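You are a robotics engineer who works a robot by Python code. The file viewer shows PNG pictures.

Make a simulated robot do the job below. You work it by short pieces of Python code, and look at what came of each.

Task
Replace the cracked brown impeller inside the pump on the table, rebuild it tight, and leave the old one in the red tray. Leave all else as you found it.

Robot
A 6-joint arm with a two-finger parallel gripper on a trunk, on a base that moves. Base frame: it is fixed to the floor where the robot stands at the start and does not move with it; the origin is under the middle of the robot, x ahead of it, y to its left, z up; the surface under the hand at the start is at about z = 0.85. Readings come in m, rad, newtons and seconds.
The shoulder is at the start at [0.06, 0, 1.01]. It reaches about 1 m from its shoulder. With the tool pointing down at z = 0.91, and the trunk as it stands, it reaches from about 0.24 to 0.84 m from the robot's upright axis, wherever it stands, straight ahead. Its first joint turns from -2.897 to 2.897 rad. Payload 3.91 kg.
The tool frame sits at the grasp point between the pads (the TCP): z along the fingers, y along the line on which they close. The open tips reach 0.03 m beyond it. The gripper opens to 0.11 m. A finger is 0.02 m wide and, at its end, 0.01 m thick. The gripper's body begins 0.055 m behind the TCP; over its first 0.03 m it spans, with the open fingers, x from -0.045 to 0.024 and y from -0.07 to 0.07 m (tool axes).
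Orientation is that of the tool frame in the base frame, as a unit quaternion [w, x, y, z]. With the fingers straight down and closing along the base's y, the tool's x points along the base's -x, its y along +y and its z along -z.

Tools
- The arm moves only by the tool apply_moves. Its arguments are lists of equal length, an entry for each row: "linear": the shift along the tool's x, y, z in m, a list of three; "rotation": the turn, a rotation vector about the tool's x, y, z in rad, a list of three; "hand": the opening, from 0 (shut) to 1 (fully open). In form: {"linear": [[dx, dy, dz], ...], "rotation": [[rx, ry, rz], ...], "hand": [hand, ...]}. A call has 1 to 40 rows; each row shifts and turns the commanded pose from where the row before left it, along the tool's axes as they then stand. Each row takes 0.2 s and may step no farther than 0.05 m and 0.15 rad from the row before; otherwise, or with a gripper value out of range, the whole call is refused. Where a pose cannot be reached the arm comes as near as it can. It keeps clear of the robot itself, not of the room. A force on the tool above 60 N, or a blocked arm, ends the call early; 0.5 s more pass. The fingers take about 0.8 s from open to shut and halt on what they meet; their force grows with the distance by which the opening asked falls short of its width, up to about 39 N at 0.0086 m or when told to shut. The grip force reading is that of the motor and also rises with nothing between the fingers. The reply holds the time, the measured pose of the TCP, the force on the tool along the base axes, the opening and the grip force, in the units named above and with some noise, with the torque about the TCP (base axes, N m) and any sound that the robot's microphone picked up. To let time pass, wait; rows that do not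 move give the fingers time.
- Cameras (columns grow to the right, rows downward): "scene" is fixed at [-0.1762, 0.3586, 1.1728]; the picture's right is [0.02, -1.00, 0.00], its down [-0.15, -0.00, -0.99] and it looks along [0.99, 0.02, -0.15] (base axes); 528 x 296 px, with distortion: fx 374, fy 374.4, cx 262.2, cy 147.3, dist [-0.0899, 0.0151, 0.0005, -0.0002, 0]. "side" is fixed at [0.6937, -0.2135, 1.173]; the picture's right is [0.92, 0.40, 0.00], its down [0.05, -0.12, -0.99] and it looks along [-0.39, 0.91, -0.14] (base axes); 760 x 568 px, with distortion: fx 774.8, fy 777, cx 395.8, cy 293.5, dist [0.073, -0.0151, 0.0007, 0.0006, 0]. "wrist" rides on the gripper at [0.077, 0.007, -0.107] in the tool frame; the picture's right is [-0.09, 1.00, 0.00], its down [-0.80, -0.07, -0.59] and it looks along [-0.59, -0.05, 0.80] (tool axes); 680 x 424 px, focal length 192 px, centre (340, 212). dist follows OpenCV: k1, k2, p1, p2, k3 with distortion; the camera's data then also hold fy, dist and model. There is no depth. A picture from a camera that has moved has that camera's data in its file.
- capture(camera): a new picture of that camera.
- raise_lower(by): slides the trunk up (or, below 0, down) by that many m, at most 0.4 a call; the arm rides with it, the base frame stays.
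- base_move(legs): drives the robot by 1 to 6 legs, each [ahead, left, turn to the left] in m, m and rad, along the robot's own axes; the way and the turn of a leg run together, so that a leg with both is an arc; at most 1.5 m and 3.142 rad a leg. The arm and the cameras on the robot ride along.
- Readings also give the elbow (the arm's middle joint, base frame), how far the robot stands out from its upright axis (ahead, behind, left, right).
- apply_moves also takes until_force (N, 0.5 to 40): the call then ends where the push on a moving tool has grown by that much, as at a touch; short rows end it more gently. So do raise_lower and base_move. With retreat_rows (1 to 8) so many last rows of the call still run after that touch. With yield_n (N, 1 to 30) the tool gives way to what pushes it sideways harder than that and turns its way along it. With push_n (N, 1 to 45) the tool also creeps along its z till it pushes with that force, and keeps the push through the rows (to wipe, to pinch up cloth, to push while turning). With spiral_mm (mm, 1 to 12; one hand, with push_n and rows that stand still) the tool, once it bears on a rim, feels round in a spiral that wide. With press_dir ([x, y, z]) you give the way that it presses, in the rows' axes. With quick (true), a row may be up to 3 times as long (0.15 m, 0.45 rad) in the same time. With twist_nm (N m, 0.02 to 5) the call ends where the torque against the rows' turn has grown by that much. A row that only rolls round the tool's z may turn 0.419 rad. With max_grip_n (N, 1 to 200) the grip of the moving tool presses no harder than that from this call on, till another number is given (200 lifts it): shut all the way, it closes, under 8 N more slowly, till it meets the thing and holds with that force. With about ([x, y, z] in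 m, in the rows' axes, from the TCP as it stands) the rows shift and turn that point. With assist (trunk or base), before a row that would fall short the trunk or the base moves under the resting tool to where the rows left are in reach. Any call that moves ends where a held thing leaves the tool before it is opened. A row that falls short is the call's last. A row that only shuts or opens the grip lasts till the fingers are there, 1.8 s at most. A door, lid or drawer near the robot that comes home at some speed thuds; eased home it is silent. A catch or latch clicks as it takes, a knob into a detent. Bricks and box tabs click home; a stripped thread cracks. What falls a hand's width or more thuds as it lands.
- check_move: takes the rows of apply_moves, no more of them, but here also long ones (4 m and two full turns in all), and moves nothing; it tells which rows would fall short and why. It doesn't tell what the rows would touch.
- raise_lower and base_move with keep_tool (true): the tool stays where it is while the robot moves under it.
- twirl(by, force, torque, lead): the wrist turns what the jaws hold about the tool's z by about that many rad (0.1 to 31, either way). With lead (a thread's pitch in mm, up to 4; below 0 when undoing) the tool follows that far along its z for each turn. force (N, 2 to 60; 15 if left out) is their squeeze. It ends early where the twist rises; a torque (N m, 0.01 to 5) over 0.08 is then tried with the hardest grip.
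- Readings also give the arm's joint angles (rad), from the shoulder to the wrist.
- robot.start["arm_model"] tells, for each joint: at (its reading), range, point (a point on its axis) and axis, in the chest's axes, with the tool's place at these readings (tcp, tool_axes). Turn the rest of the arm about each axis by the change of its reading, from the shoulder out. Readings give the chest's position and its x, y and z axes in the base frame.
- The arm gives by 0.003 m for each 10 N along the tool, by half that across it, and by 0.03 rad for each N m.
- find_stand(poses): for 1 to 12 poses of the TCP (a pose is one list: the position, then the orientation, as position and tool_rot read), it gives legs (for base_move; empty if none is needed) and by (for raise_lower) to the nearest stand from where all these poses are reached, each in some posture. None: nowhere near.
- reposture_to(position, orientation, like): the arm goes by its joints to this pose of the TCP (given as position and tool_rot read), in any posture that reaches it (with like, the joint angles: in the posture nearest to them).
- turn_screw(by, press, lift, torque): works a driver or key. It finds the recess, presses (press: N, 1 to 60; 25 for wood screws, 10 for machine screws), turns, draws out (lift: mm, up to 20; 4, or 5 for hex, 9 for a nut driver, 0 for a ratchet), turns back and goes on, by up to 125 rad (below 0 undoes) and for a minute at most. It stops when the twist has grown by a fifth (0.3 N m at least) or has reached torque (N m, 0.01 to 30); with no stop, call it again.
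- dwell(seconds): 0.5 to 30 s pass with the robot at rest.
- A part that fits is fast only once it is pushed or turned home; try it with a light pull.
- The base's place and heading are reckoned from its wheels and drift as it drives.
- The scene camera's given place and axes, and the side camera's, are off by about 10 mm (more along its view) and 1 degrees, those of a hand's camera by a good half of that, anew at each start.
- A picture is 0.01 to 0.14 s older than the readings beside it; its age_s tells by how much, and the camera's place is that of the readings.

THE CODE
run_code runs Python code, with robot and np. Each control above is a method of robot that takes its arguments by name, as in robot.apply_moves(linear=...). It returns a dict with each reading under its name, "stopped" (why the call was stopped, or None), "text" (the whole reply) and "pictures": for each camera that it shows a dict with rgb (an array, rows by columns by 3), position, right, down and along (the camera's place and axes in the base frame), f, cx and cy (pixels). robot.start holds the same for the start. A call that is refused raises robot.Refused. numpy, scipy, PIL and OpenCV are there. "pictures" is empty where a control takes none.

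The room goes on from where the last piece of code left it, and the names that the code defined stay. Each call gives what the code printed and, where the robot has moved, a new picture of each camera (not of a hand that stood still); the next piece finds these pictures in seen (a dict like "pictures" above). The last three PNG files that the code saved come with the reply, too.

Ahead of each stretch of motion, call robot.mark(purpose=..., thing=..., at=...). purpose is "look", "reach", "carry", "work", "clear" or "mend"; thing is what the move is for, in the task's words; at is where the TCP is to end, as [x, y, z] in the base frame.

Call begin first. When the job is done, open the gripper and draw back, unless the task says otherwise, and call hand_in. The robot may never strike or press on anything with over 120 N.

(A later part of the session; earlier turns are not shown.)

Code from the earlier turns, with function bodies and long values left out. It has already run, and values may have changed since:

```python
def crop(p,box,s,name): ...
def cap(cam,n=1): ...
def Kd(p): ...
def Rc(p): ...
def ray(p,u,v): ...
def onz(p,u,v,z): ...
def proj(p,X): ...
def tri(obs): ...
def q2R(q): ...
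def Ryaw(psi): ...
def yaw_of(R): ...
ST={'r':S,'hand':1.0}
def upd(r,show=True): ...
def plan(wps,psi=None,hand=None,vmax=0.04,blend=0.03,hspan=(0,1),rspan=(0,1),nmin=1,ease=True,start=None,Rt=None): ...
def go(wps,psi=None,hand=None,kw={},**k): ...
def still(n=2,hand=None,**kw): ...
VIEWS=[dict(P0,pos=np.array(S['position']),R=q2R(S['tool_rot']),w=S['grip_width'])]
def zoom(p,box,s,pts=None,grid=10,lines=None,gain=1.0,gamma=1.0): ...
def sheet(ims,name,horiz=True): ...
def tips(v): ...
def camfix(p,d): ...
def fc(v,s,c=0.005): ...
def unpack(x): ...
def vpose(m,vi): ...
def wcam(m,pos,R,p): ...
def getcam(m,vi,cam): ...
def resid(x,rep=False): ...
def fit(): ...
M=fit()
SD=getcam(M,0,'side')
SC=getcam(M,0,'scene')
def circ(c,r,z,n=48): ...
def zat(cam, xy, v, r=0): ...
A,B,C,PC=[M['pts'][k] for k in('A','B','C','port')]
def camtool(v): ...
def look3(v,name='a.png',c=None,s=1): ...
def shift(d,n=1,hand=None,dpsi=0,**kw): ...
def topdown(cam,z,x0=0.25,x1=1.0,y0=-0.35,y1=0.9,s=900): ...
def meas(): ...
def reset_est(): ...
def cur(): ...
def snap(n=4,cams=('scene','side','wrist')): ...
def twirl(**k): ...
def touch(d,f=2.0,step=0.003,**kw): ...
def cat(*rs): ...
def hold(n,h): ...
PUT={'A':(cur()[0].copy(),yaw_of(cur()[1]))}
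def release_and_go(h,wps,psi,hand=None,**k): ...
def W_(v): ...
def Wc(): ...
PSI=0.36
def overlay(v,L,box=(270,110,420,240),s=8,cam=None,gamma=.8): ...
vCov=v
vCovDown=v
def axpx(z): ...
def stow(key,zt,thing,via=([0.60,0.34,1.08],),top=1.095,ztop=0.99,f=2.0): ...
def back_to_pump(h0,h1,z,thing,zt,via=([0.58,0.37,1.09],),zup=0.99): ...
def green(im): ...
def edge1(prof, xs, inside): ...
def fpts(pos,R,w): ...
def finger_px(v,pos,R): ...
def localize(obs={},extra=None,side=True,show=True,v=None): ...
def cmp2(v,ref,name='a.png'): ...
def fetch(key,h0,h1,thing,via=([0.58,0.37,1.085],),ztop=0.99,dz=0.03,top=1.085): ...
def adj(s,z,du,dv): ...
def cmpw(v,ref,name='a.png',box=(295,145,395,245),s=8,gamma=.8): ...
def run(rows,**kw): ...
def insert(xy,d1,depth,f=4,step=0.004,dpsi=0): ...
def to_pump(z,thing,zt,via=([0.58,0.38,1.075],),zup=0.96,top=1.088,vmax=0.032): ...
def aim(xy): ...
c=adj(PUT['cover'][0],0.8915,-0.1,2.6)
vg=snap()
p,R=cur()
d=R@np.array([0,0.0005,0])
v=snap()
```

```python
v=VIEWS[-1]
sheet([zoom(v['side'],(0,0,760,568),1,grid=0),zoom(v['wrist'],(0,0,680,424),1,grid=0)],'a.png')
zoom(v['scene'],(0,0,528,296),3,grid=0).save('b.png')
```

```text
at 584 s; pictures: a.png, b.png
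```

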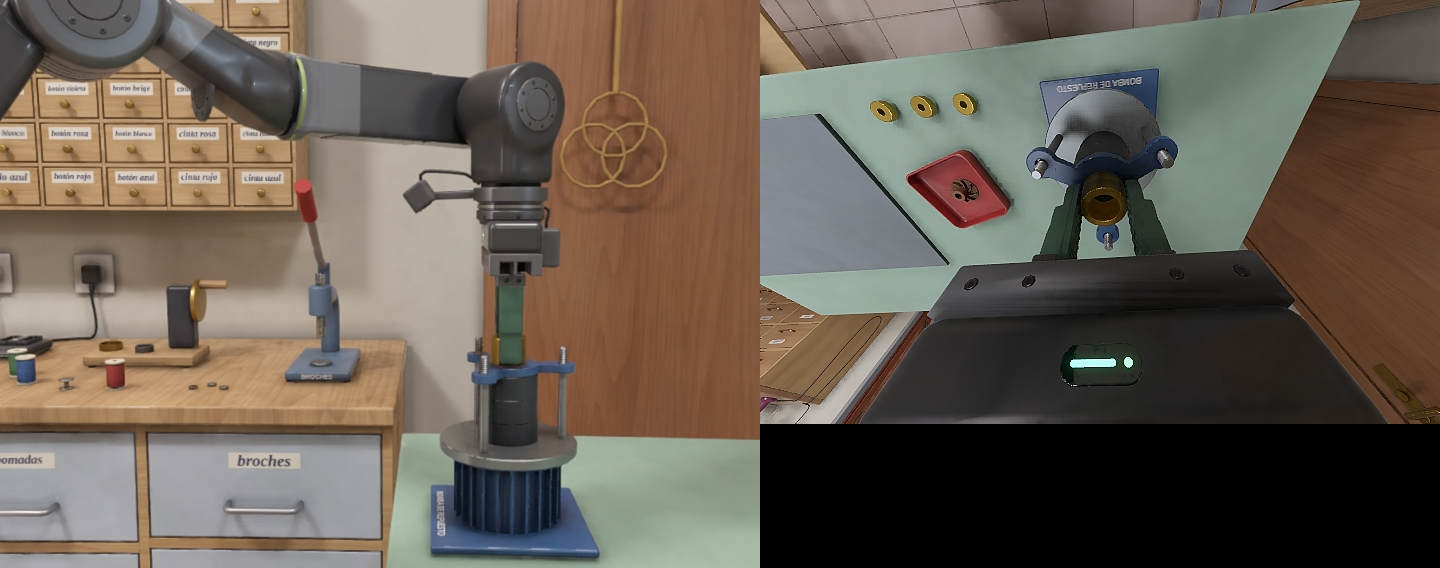

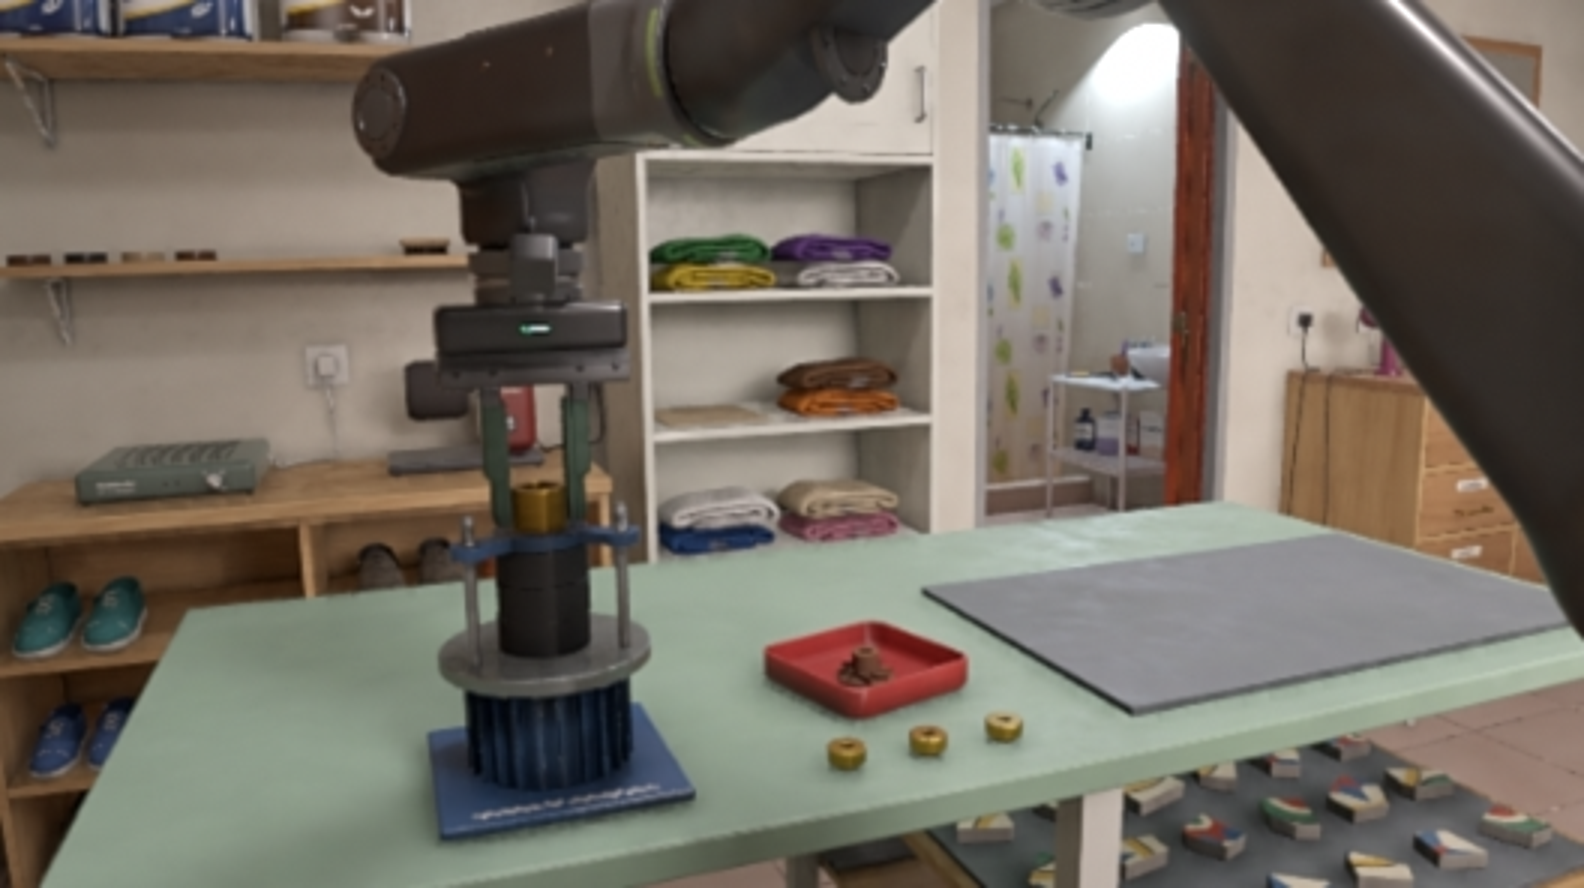

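```python
p,R=cur(); s=PUT['A'][0]
robot.mark(purpose='reach',thing='first thumb nut',at=s.round(4).tolist())
r=release_and_go(0.41,[[p[0],p[1],1.09],[s[0],s[1],1.085],[s[0],s[1],s[2]+0.025]],PSI,hand=0.38,vmax=0.045,blend=[0.02,0.06],hspan=(0.3,0.7))
v=snap()
L=[circ(PUT[k][0],0.0128,0.863) for k in 'ABC']+[circ(PUT[k][0],0.0045,0.863) for k in 'ABC']
sheet([overlay(v,L,box=(200,100,420,250),s=6),zoom(v['scene'],(250,200,360,280),6)],'a.png')
```

```text
t 587.4 pos [0.5087, 0.3206, 0.9053] yaw 0.360 zaxis [-0.0016 -0.0023 -1.    ] F [-1.1, -0.6, 0.4] T [0.01, 0.02, 0.02] w 0.0418 g 0.0 j7 0.377 stop: None
    joints allow a turn about the tool's z of: [2.618, -3.316]
    miss mm [-0.6 -1.  -1.4] rot [-0.0015  0.0007  0.0004]
    est [0.5094 0.3205 0.9055] z [-4.e-04 -8.e-04 -1.e+00]
view 90
at 587 s; pictures: scene, wrist, side, a.png
```

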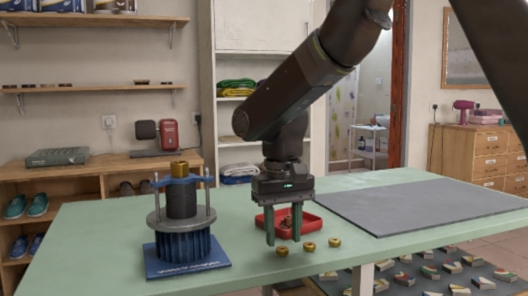

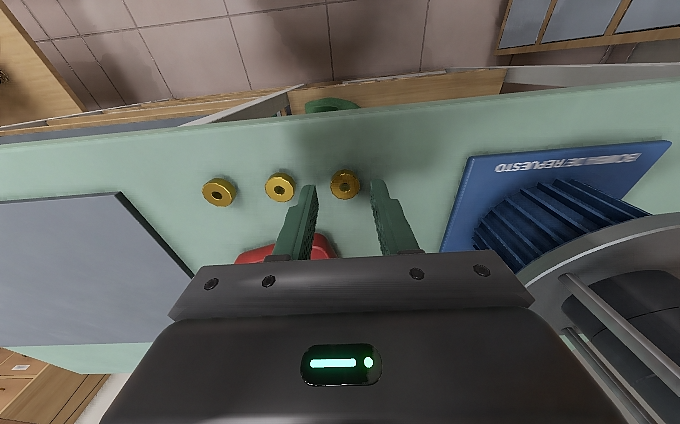

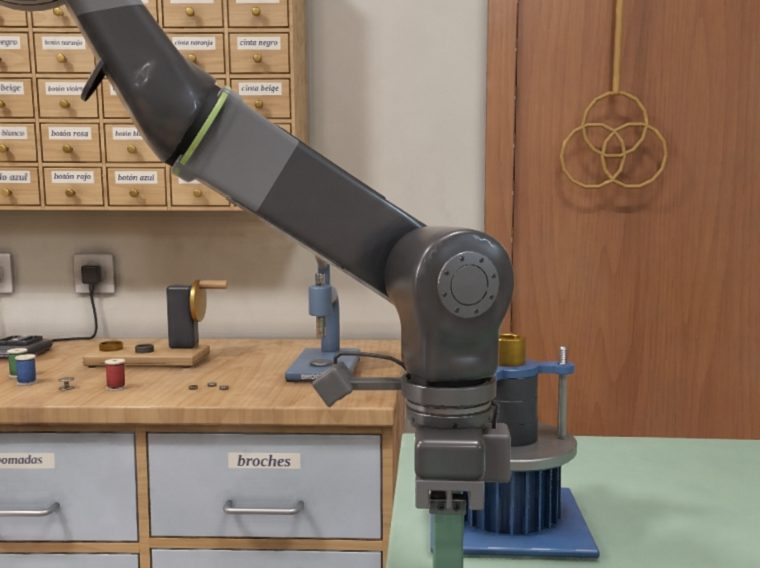

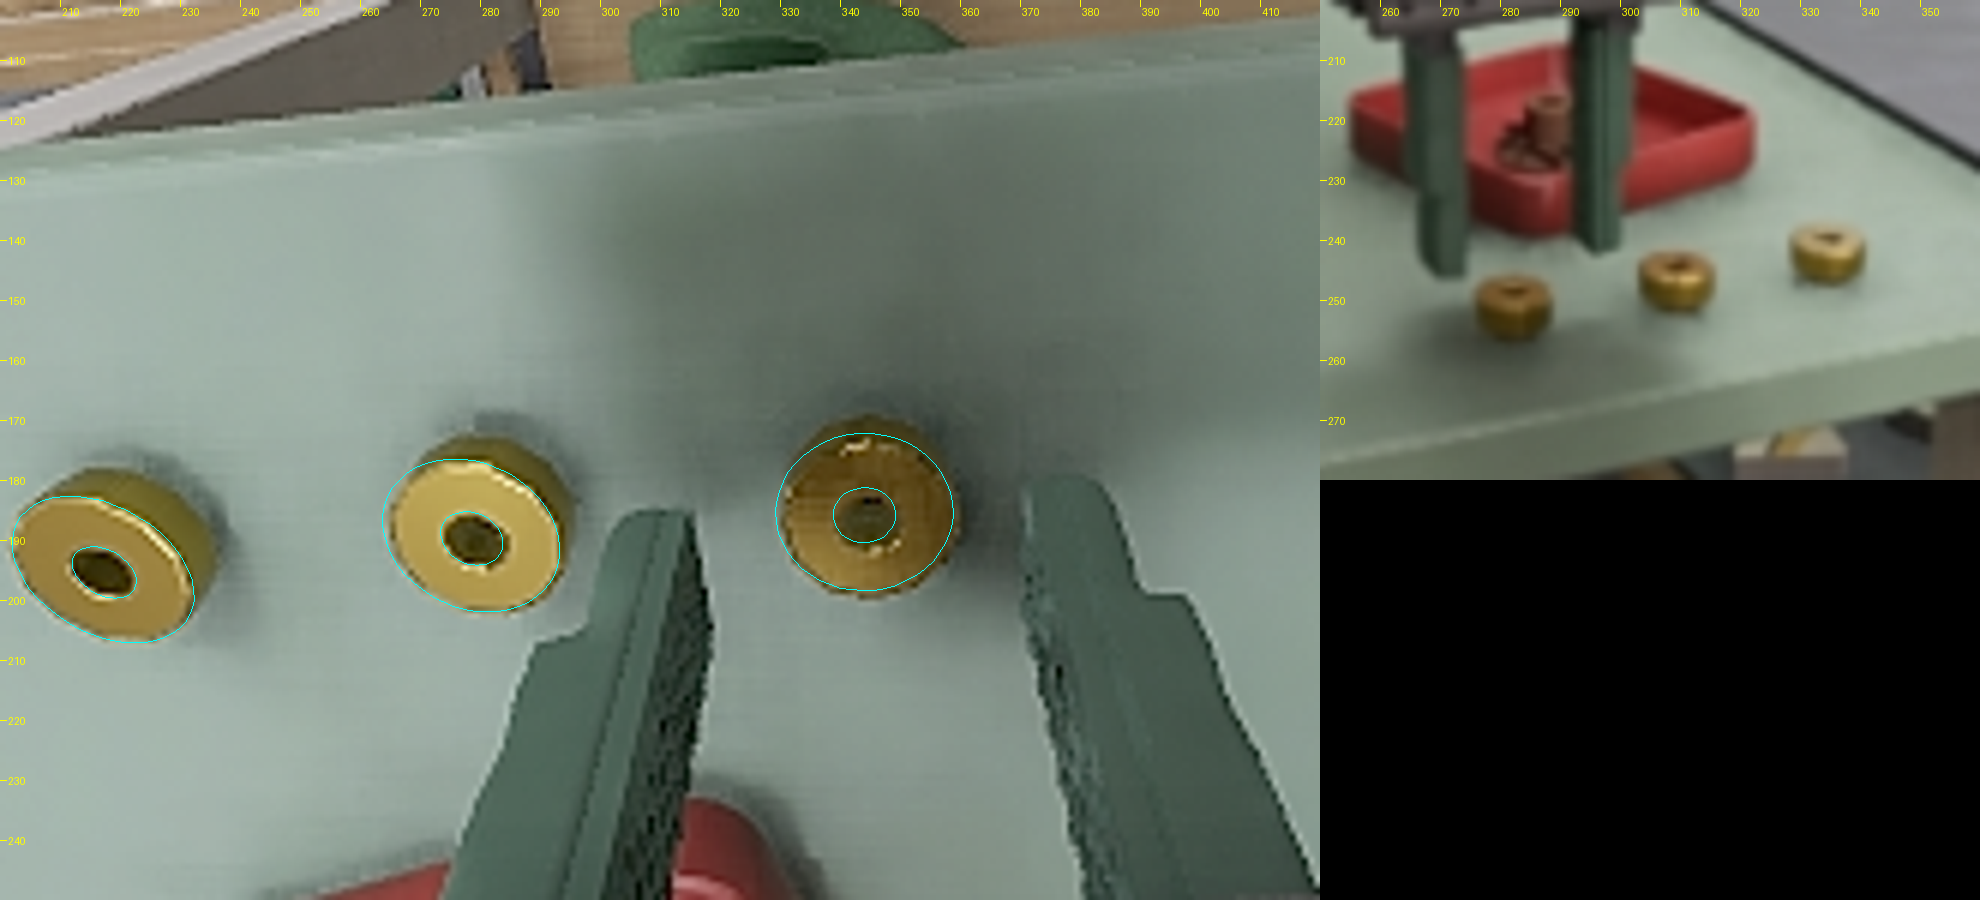

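```python
W=Wc()
NA=onz(W,344.6,186.5,0.863); NB=onz(W,278.7,190.0,0.863); NC=onz(W,217.5,195.4,0.863); print(NA,NB,NC)
xy=aim(NA[:2])
p=cur()[0]
go([[xy[0],xy[1],0.8817]],PSI,hand=0.33,vmax=0.012)
r=still(1,hand=0.0,max_grip_n=25)
v=snap(); cmpw(v,VIEWS[3])
print(axpx(0.0187))
```

```text
[0.51015025 0.32178489 0.863     ] [0.52913953 0.26684056 0.863     ] [0.54965963 0.21415669 0.863     ]
correction mm [0.79 1.25]
t 588.6 pos [0.5095, 0.3218, 0.8828] yaw 0.360 zaxis [-0.0036 -0.0027 -1.    ] F [0.3, 0.9, -0.6] T [0.0, 0.01, -0.02] w 0.0366 g 0.0 j7 0.379 stop: None
    joints allow a turn about the tool's z of: [2.618, -3.316]
    miss mm [-0.2 -0.7  1. ] rot [-0.003   0.0024  0.0005]
    est [0.5101 0.3215 0.8821] z [-8.e-04 -1.e-03 -1.e+00]
t 590.0 pos [0.5096, 0.322, 0.883] yaw 0.362 zaxis [-0.0066  0.0029 -1.    ] F [-0.1, 0.3, -0.4] T [-0.01, -0.01, -0.02] w 0.0234 g 22.9 j7 0.372 stop: None
    mean force: [0.02, 0.03, 0.21] | joints allow a turn about the tool's z of: [2.618, -3.316]
    miss mm [0.  0.4 0.5] rot [0.0032 0.0052 0.0019]
    est [0.5101 0.3216 0.8822] z [-2.1e-03 -2.0e-04 -1.0e+00]
view 91
[343.7 200.3]
at 590 s; pictures: scene, wrist, side, a.png
```

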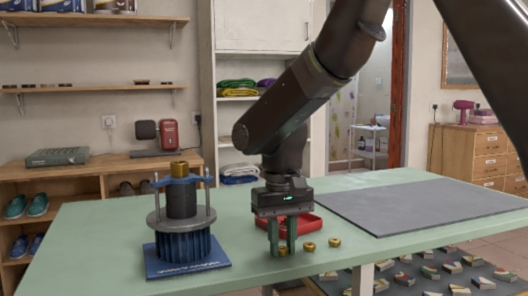

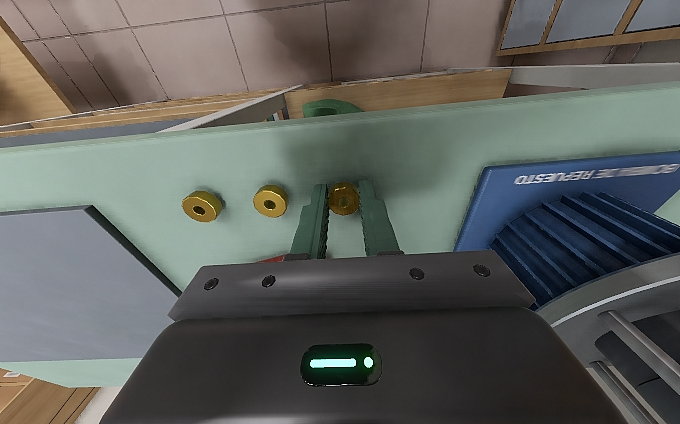

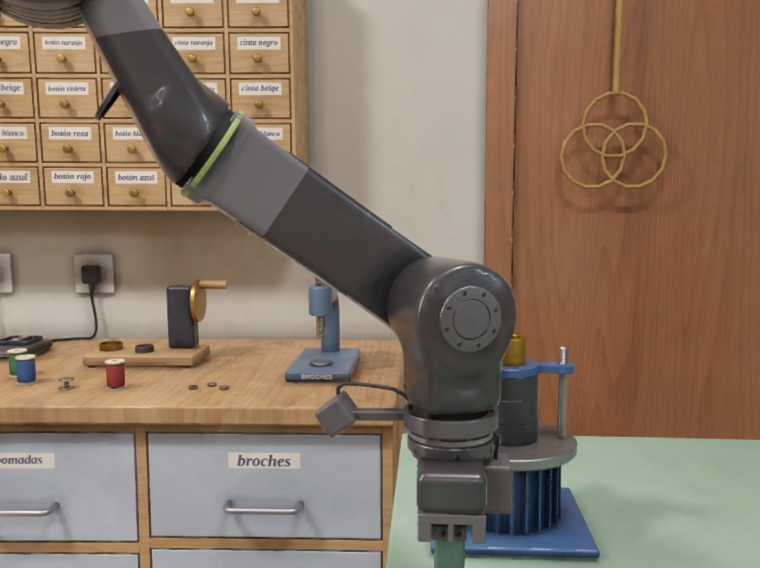

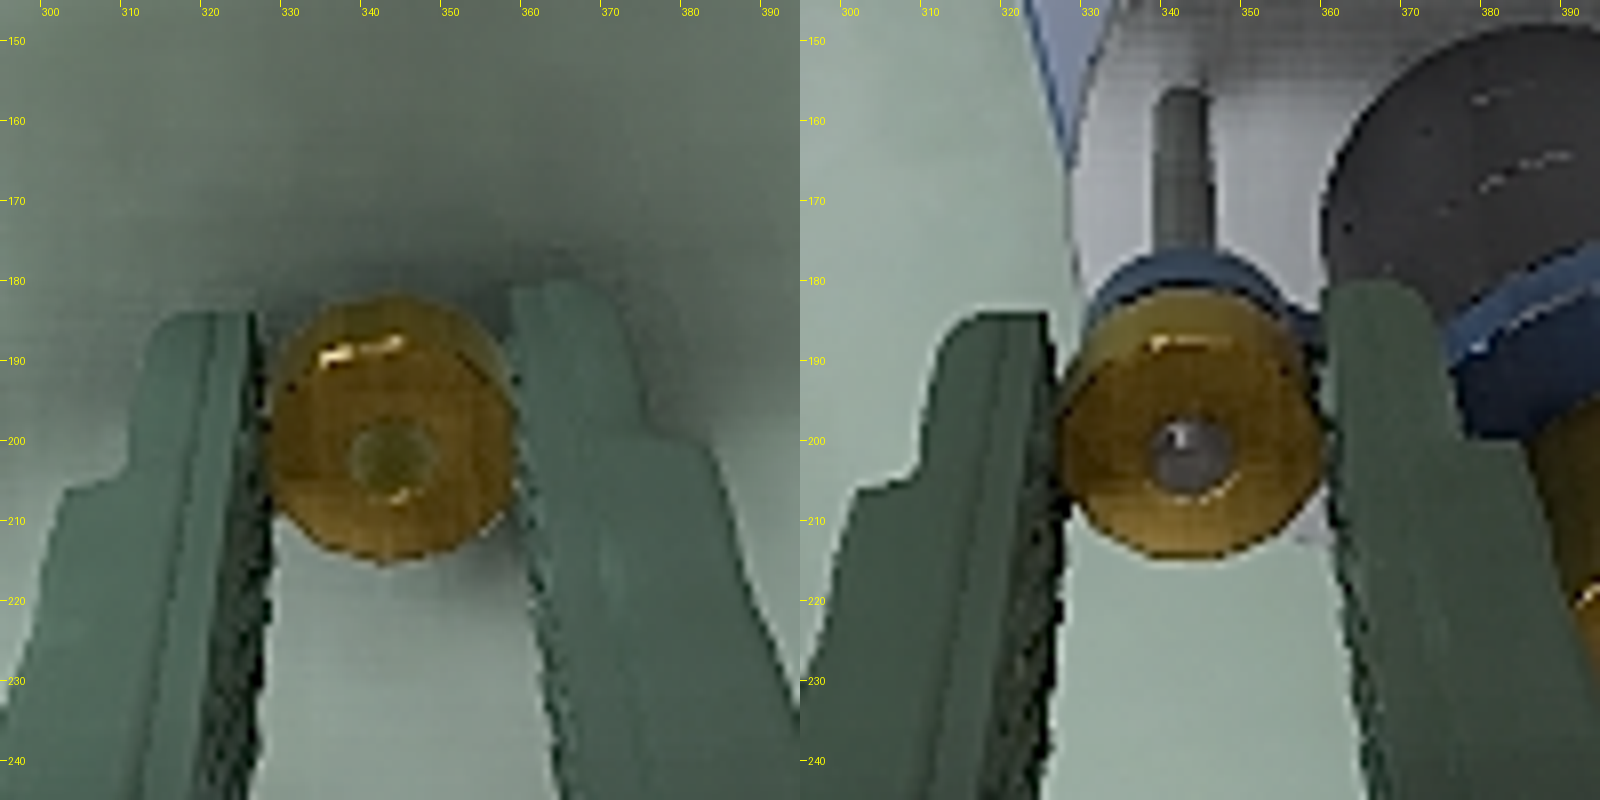

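```python
p,R=cur()
robot.mark(purpose='carry',thing='first thumb nut',at=[0.4948,0.4594,1.047])
r=go([[p[0],p[1],1.085],[A[0],A[1],1.085],[A[0],A[1],1.0655]],PSI,vmax=0.04,blend=[0.07,0.015])
v=snap(); look3(v)
W=Wc(); print({k:proj(W,x)[0].round(1) for k,x in dict(A=A,B=B,C=C).items()})
overlay(v,[circ(x,0.004,x[2]) for x in (A,B,C)]+[circ(PC,0.0165,1.0355)],box=(300,140,470,260),s=9).save('b.png')
```

```text
t 592.7 pos [0.4946, 0.4601, 1.07] yaw 0.362 zaxis [-0.0066  0.0029 -1.    ] F [0.0, 0.5, -0.3] T [0.02, 0.0, -0.03] w 0.0234 g 22.2 j7 0.553 stop: None
    joints allow a turn about the tool's z of: [2.443, -3.491]
    miss mm [-0.4 -0.   3.3] rot [0.0018 0.0046 0.0024]
    est [0.4945 0.4594 1.0677] z [-1.2e-03  5.0e-04 -1.0e+00]
view 92
{'A': array([343.3, 185.9]), 'B': array([450.6, 177.4]), 'C': array([390.3, 245.9])}
at 593 s; pictures: scene, wrist, side, a.png, b.png
```

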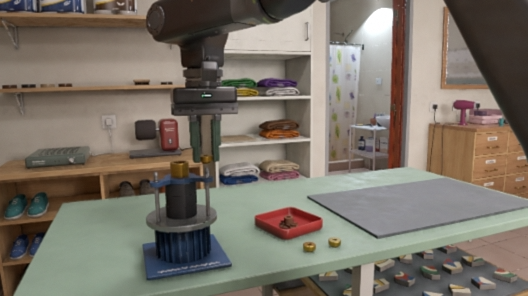

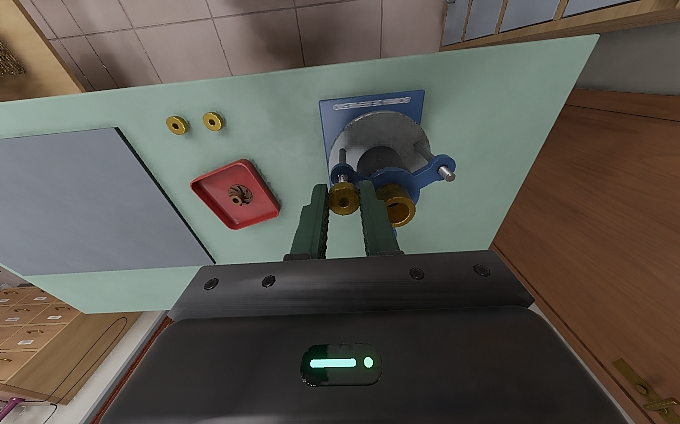

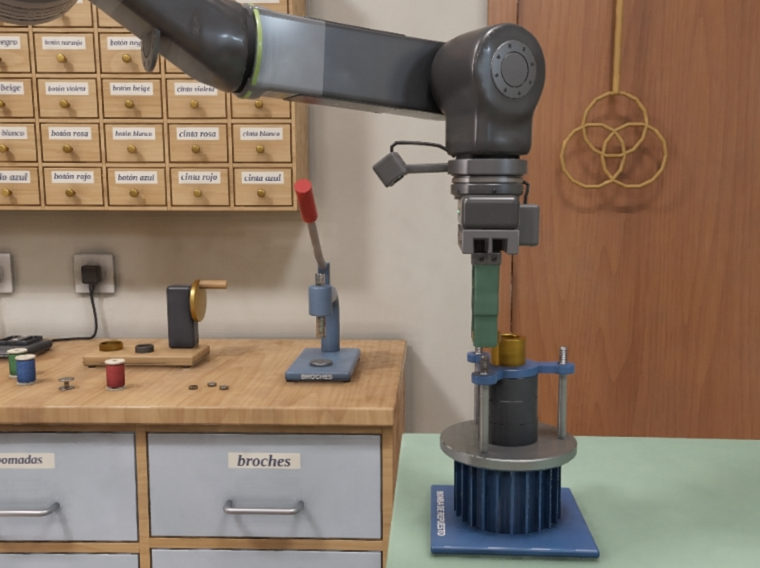

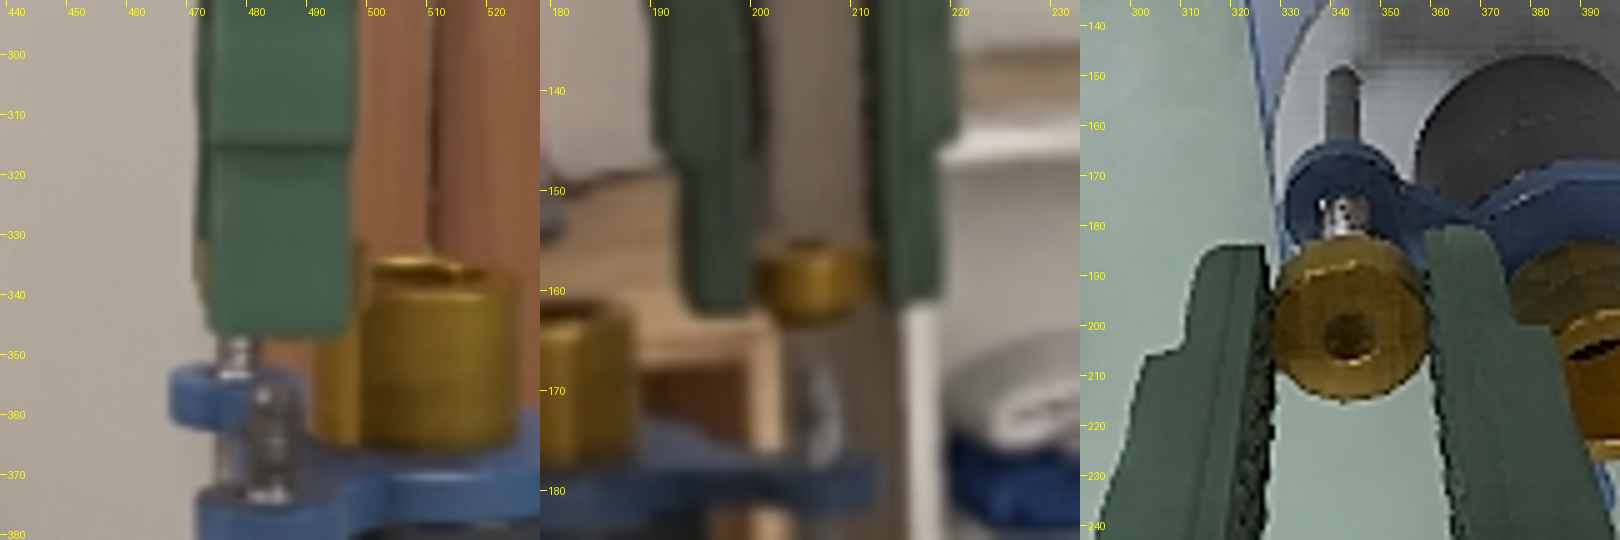

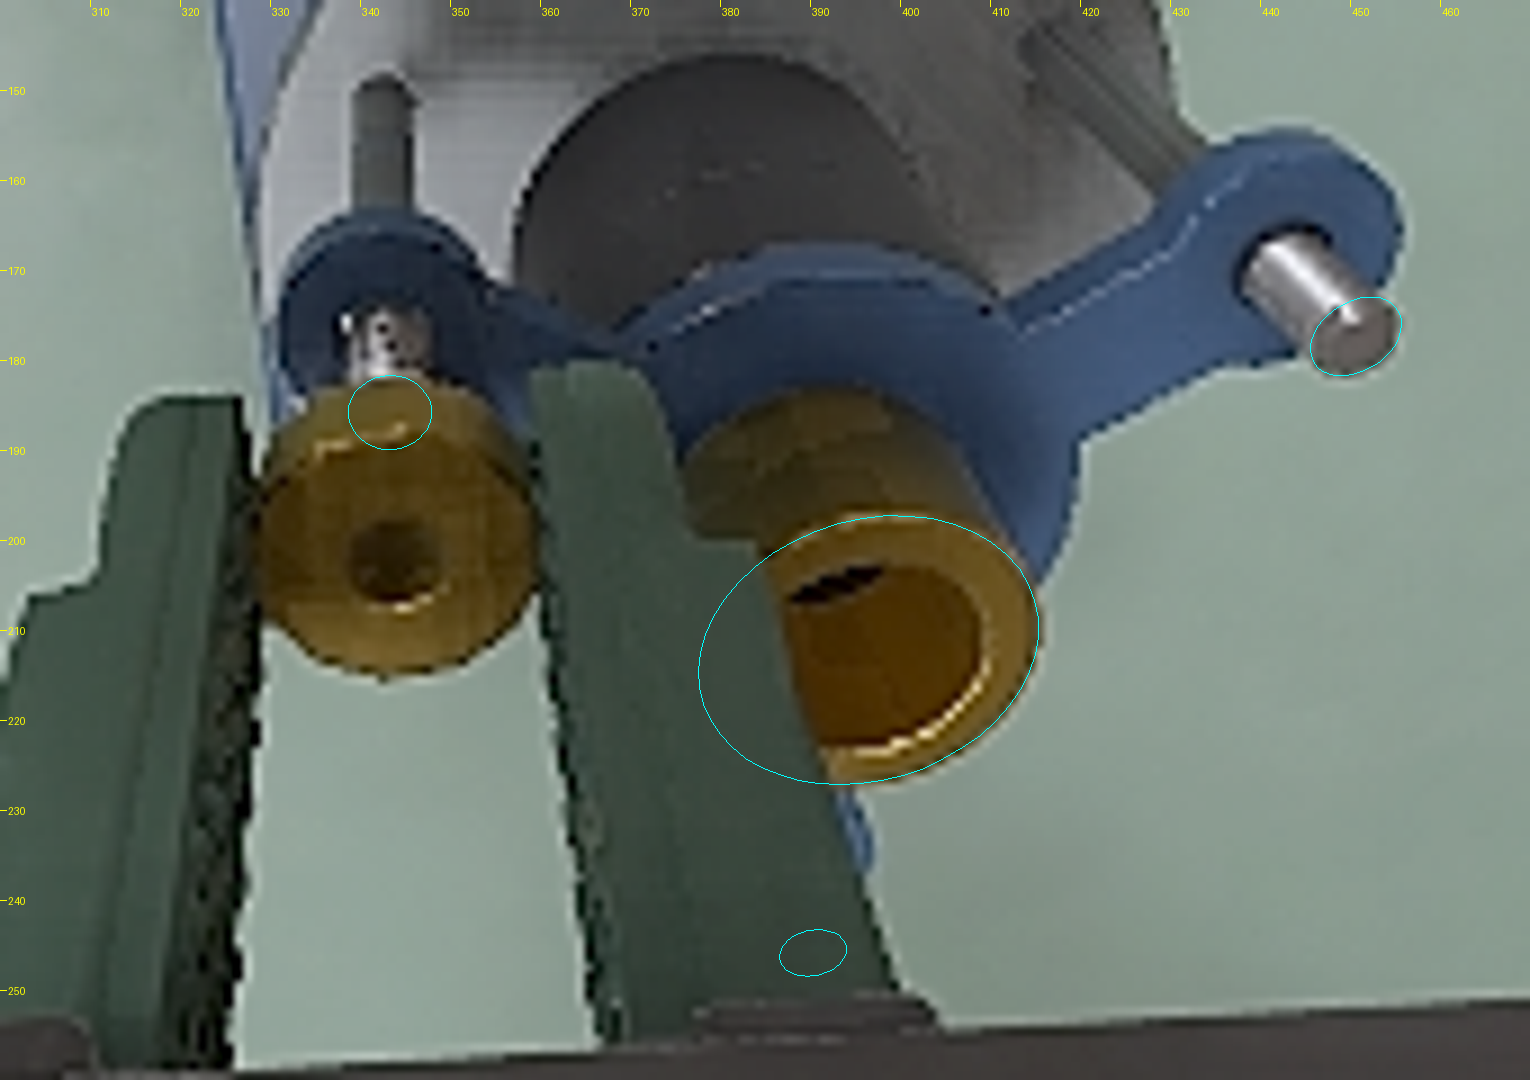

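```python
W=Wc(); PT=np.array([PC[0],PC[1],1.0355]); pp=proj(W,PT)[0]
pose=localize(dict(B=np.array([450.6,177.7]),P=pp+[0.2,0.3]),extra=dict(P=PT))
p,R=pose
print(R[:,2], p+R@np.array([0,0,0.03]), A)
v=VIEWS[-1]
def nutc(p,R,off=(0,0),zt=0.019):
    a=np.linspace(0,2*np.pi,48); out=[]
    for r,z in((0.0128,zt),(0.0045,zt),(0.0128,zt+0.010),(0.008,zt+0.014)):
        out.append(p+(R@np.c_[off[0]+r*np.cos(a),off[1]+r*np.sin(a),np.full(48,z)].T).T)
    return out
Wp=wcam(M,p,R,v['wrist'])
L=nutc(p,R)
sheet([zoom(v['wrist'],(315,165,375,225),12,lines=[proj(Wp,l) for l in L[:3]],gamma=.7),zoom(v['side'],(460,320,520,380),12,lines=[proj(SD,l) for l in L+[circ(A,0.004,A[2])]],gamma=.8),zoom(v['scene'],(190,145,220,175),18,lines=[proj(SC,l) for l in L+[circ(A,0.004,A[2])]],gamma=.7)],'a.png')
```

```text
loc shift mm [-0.3 -0.5  0.7] rot [-0.0013  0.0002  0.001 ] res [-0.   0.  -0.  -0.3 -0.2  0.2] -> [0.4942 0.4589 1.0684]
[-1.31843629e-03 -8.24701251e-04 -9.99998791e-01] [0.49414724 0.45886311 1.03844595] [0.49478368 0.45938803 1.02566156]
at 593 s; pictures: a.png
```

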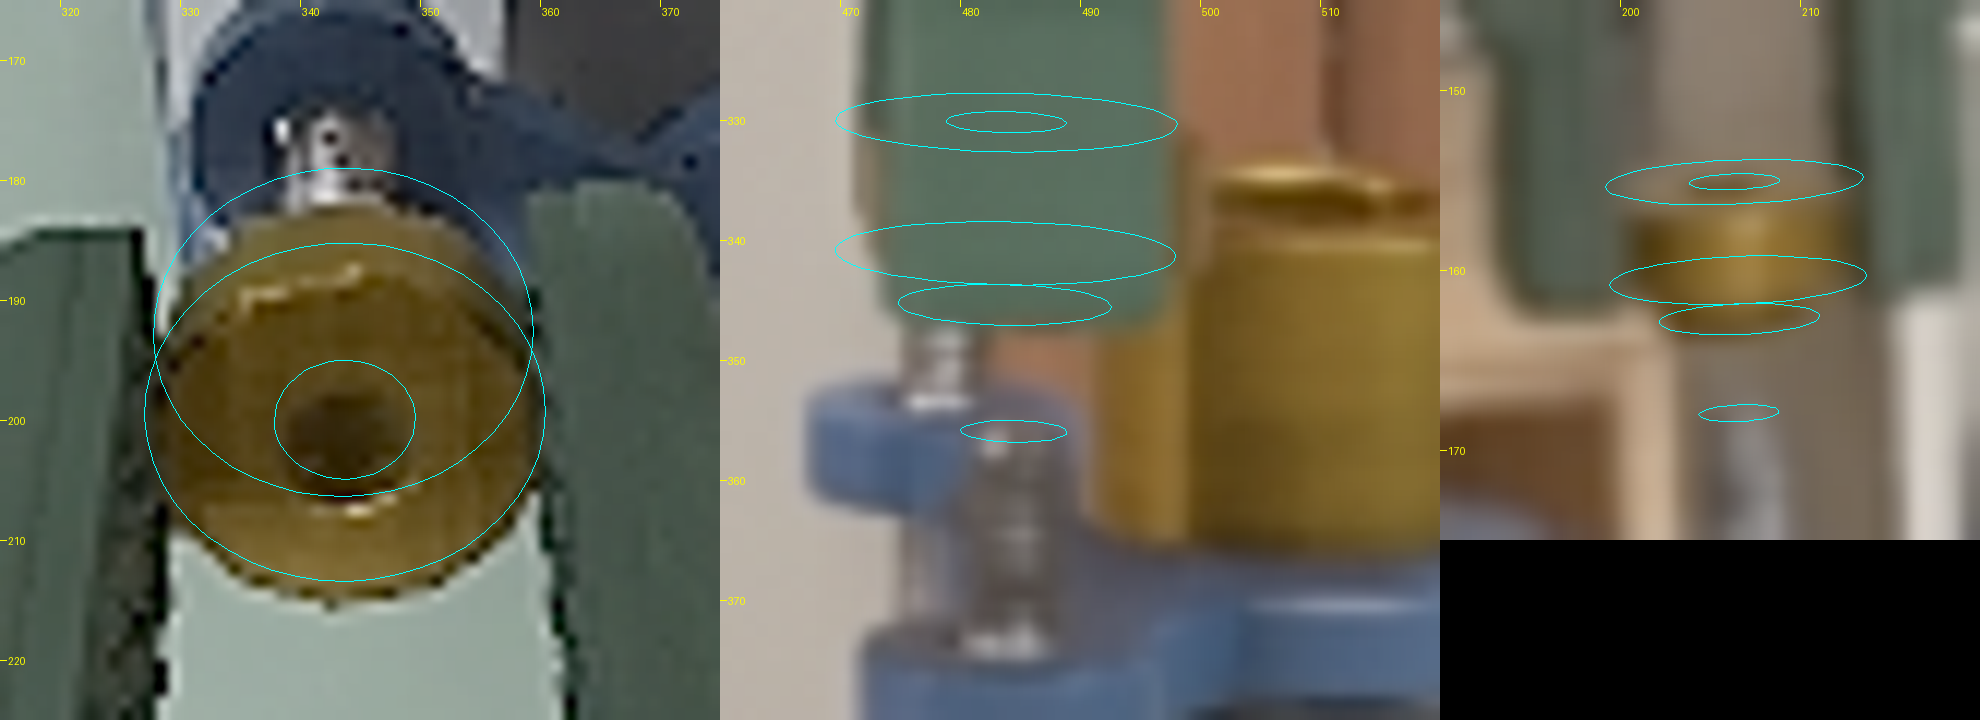

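```python
ST['est']=pose
ex=np.array([np.cos(PSI),np.sin(PSI)])
xy=aim(A[:2]-0.0015*ex)
r=insert(xy,0.005,0.025,f=3,step=0.003)
v=snap(); look3(v)
```

```text
correction mm [-0.81 -0.03]
t 594.6 pos [0.493, 0.4592, 1.0518] yaw 0.362 zaxis [-6.3e-03  9.0e-04 -1.0e+00] F [0.7, -1.5, -1.5] T [-0.05, -0.04, 0.03] w 0.0234 g 22.6 j7 0.555 stop: stopped in row 7: the force on the tool changed by as much as was asked; the commanded pose now lies on the row's line, as far along as the tool got
    joints allow a turn about the tool's z of: [2.443, -3.491] | stopped in row 7: the force on the tool changed by as much as was asked; the commanded pose now lies on the row's line, as far along as the tool got
    est [0.4931 0.4589 1.0518] z [-5.7e-03  6.0e-04 -1.0e+00]
view 93
at 595 s; pictures: scene, wrist, side, a.png
```

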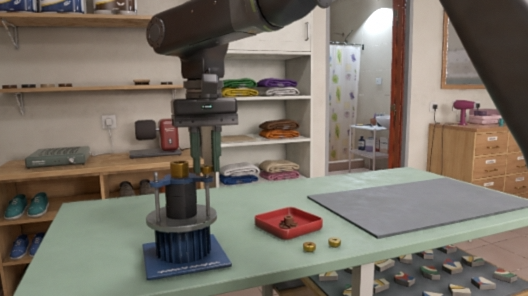

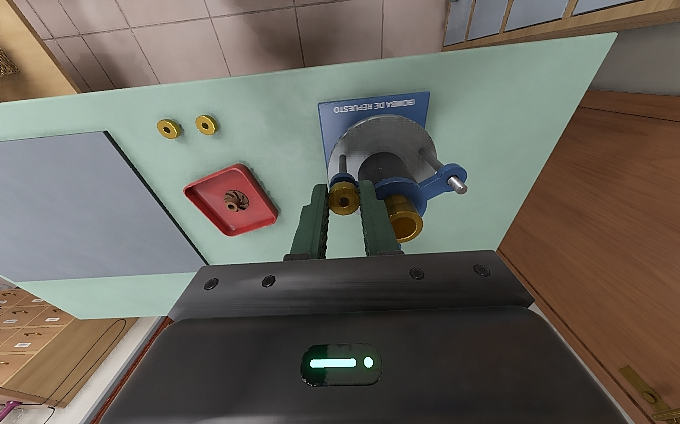

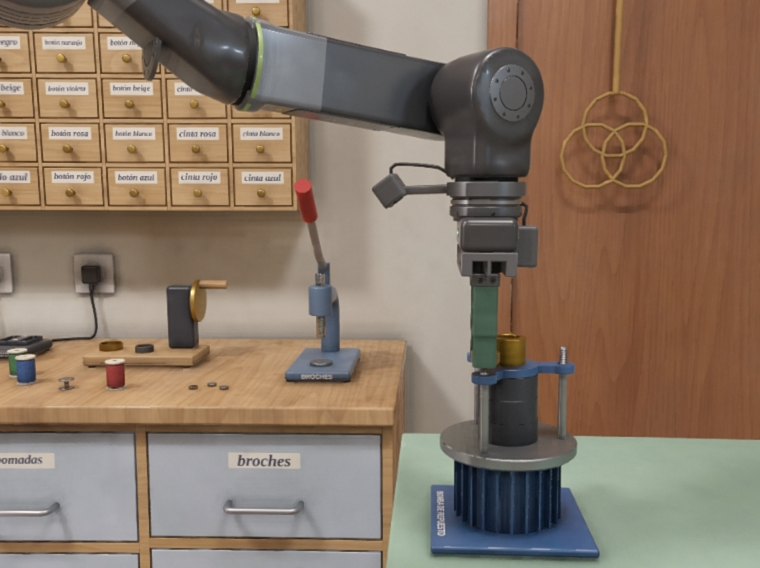

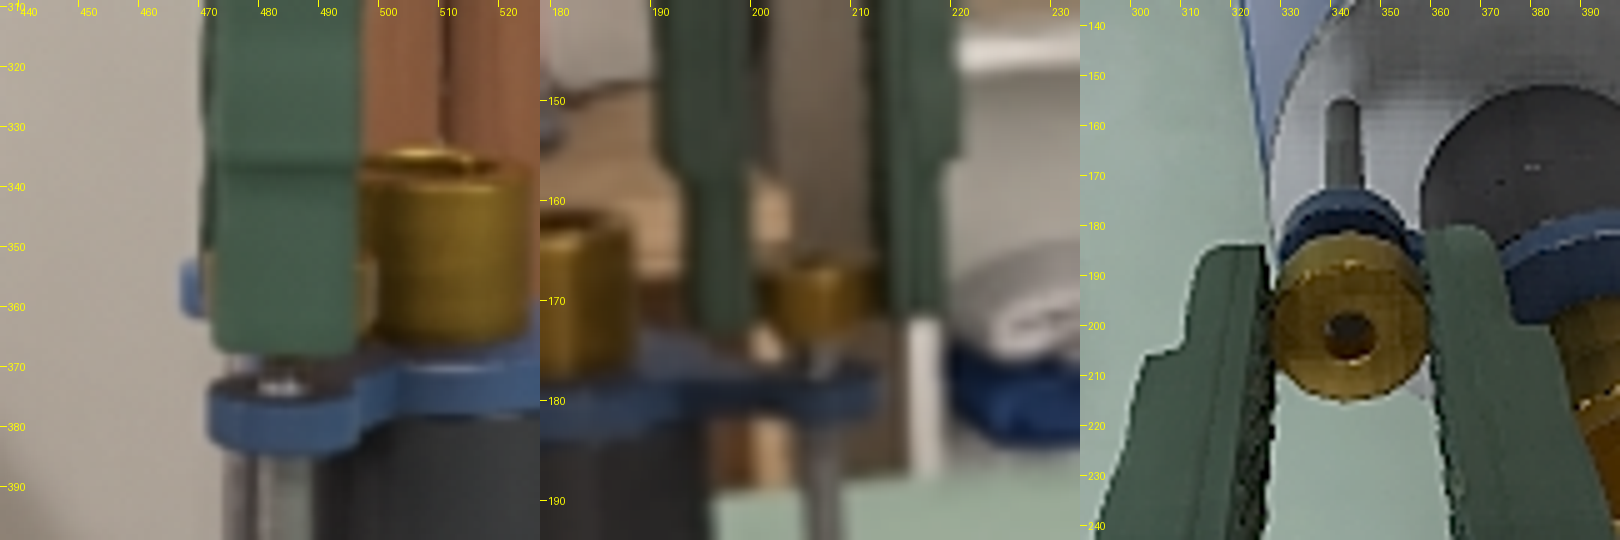

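```python
robot.mark(purpose='work',thing='first thumb nut',at=[0.4945,0.459,1.043])
n=15
r=run(dict(linear=[[0,0,0]]*n,rotation=[[0,0,0.143]]*n,hand=[0.0]*n),about=[-0.0014,0,0.025],push_n=3,twist_nm=0.15)
print(r['text'])
v=snap(); look3(v)
```

```text
t 598.0 pos [0.4962, 0.461, 1.0479] yaw -1.776 zaxis [-0.0059 -0.0022 -1.    ] F [1.0, -2.4, 1.6] T [-0.19, 0.03, 0.04] w 0.0234 g 22.7 j7 2.695 stop: None
    joints allow a turn about the tool's z of: [0.175, -5.585]
    est [0.4961 0.4606 1.0478] z [-0.0052 -0.0025 -1.    ]
time_s: 598.0
position: [0.4962, 0.461, 1.0479]
tool_rot: [-0.001, 0.776, 0.631, -0.003]
ft_force: [1.0, -2.4, 1.6]
wrist_torque: [-0.19, 0.03, 0.04]
grip_width: 0.0234
grasp_force: 22.7
joint angles: [-0.916, 0.812, 0.0, 0.864, 0.003, 1.468, 2.695]
elbow: [0.2326, 0.2214, 1.3413]
joints allow a turn about the tool's z of: [0.175, -5.585]
trunk travel left (down, up): [-0.425, 0.115]
robot x, y, heading: [-0.0004, 0.0024, 0.005]
stands out: [0.556, 0.28, 0.563, 0.28]
chest position: [0.0004, 0.0017, 1.0093]
chest axes: [[1.0, 0.0001, -0.001], [-0.0001, 1.0, -0.0015], [0.001, 0.0015, 1.0]]
view 94
at 598 s; pictures: scene, wrist, side, a.png
```

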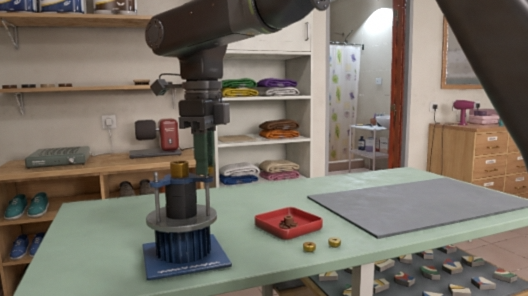

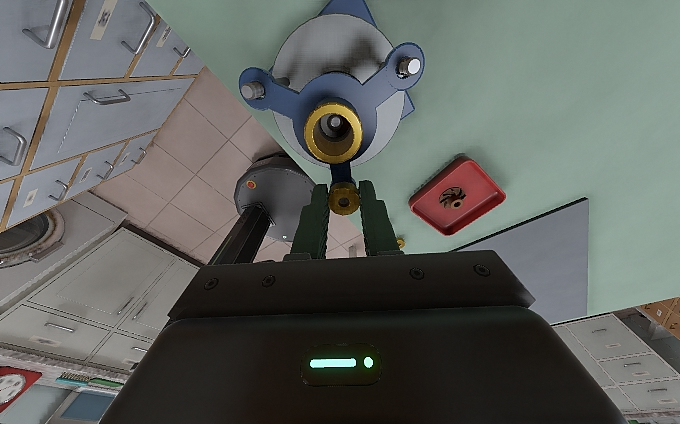

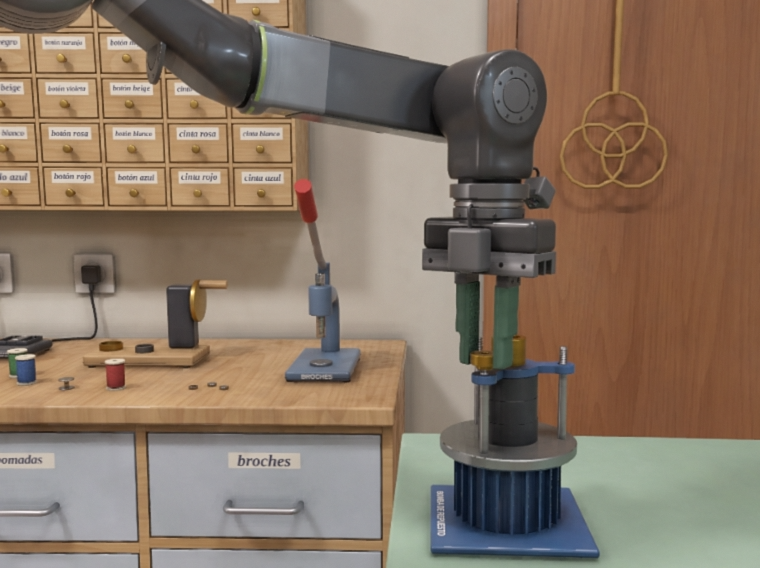

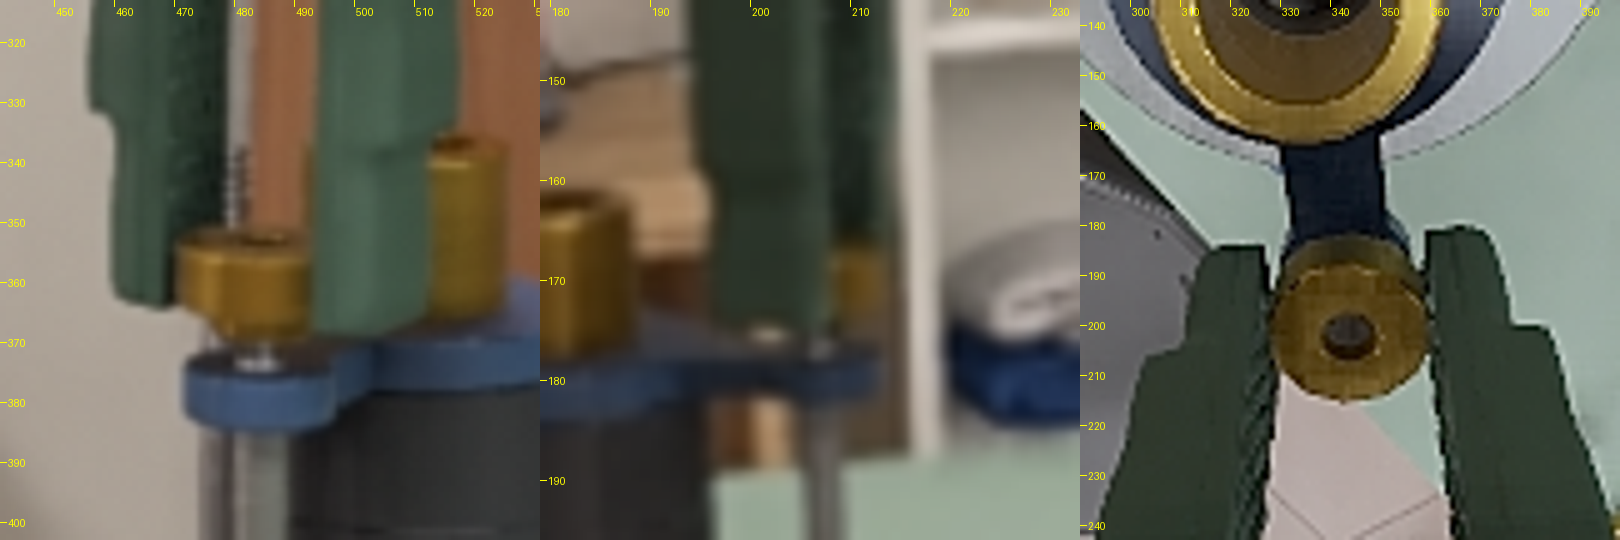

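```python
def regrip(xy,yaw_to,h=0.30,dz=0):
    p,R=cur(); d=yaw_of(R)-yaw_to
    if d>0: d-=2*np.pi
    n=int(np.ceil(abs(d)/0.40))
    lin=[(R.T@np.array([0,0,0])).tolist(),(R.T@np.array([xy[0]-p[0],xy[1]-p[1],dz])).tolist()]+[[0,0,0]]*n
    return run(dict(linear=lin,rotation=[[0,0,0],[0,0,-0.1]]+[[0,0,(d+0.1)/n]]*n,hand=[h]*(n+2)))
r=regrip((0.4949,0.4592),0.85)
v=snap(); look3(v)
```

```text
t 600.7 pos [0.4944, 0.4609, 1.0476] yaw 0.847 zaxis [ 0.001   0.0026 -1.    ] F [0.0, -0.2, 0.4] T [-0.01, -0.02, -0.01] w 0.0328 g 0.1 j7 0.068 stop: None
    joints allow a turn about the tool's z of: [2.793, -2.967]
    miss mm [-0.5  1.5 -0.7] rot [ 0.0052 -0.0056 -0.0015]
    est [0.4946 0.4599 1.0474] z [-2.4e-03  1.0e-04 -1.0e+00]
view 95
at 601 s; pictures: scene, wrist, side, a.png
```

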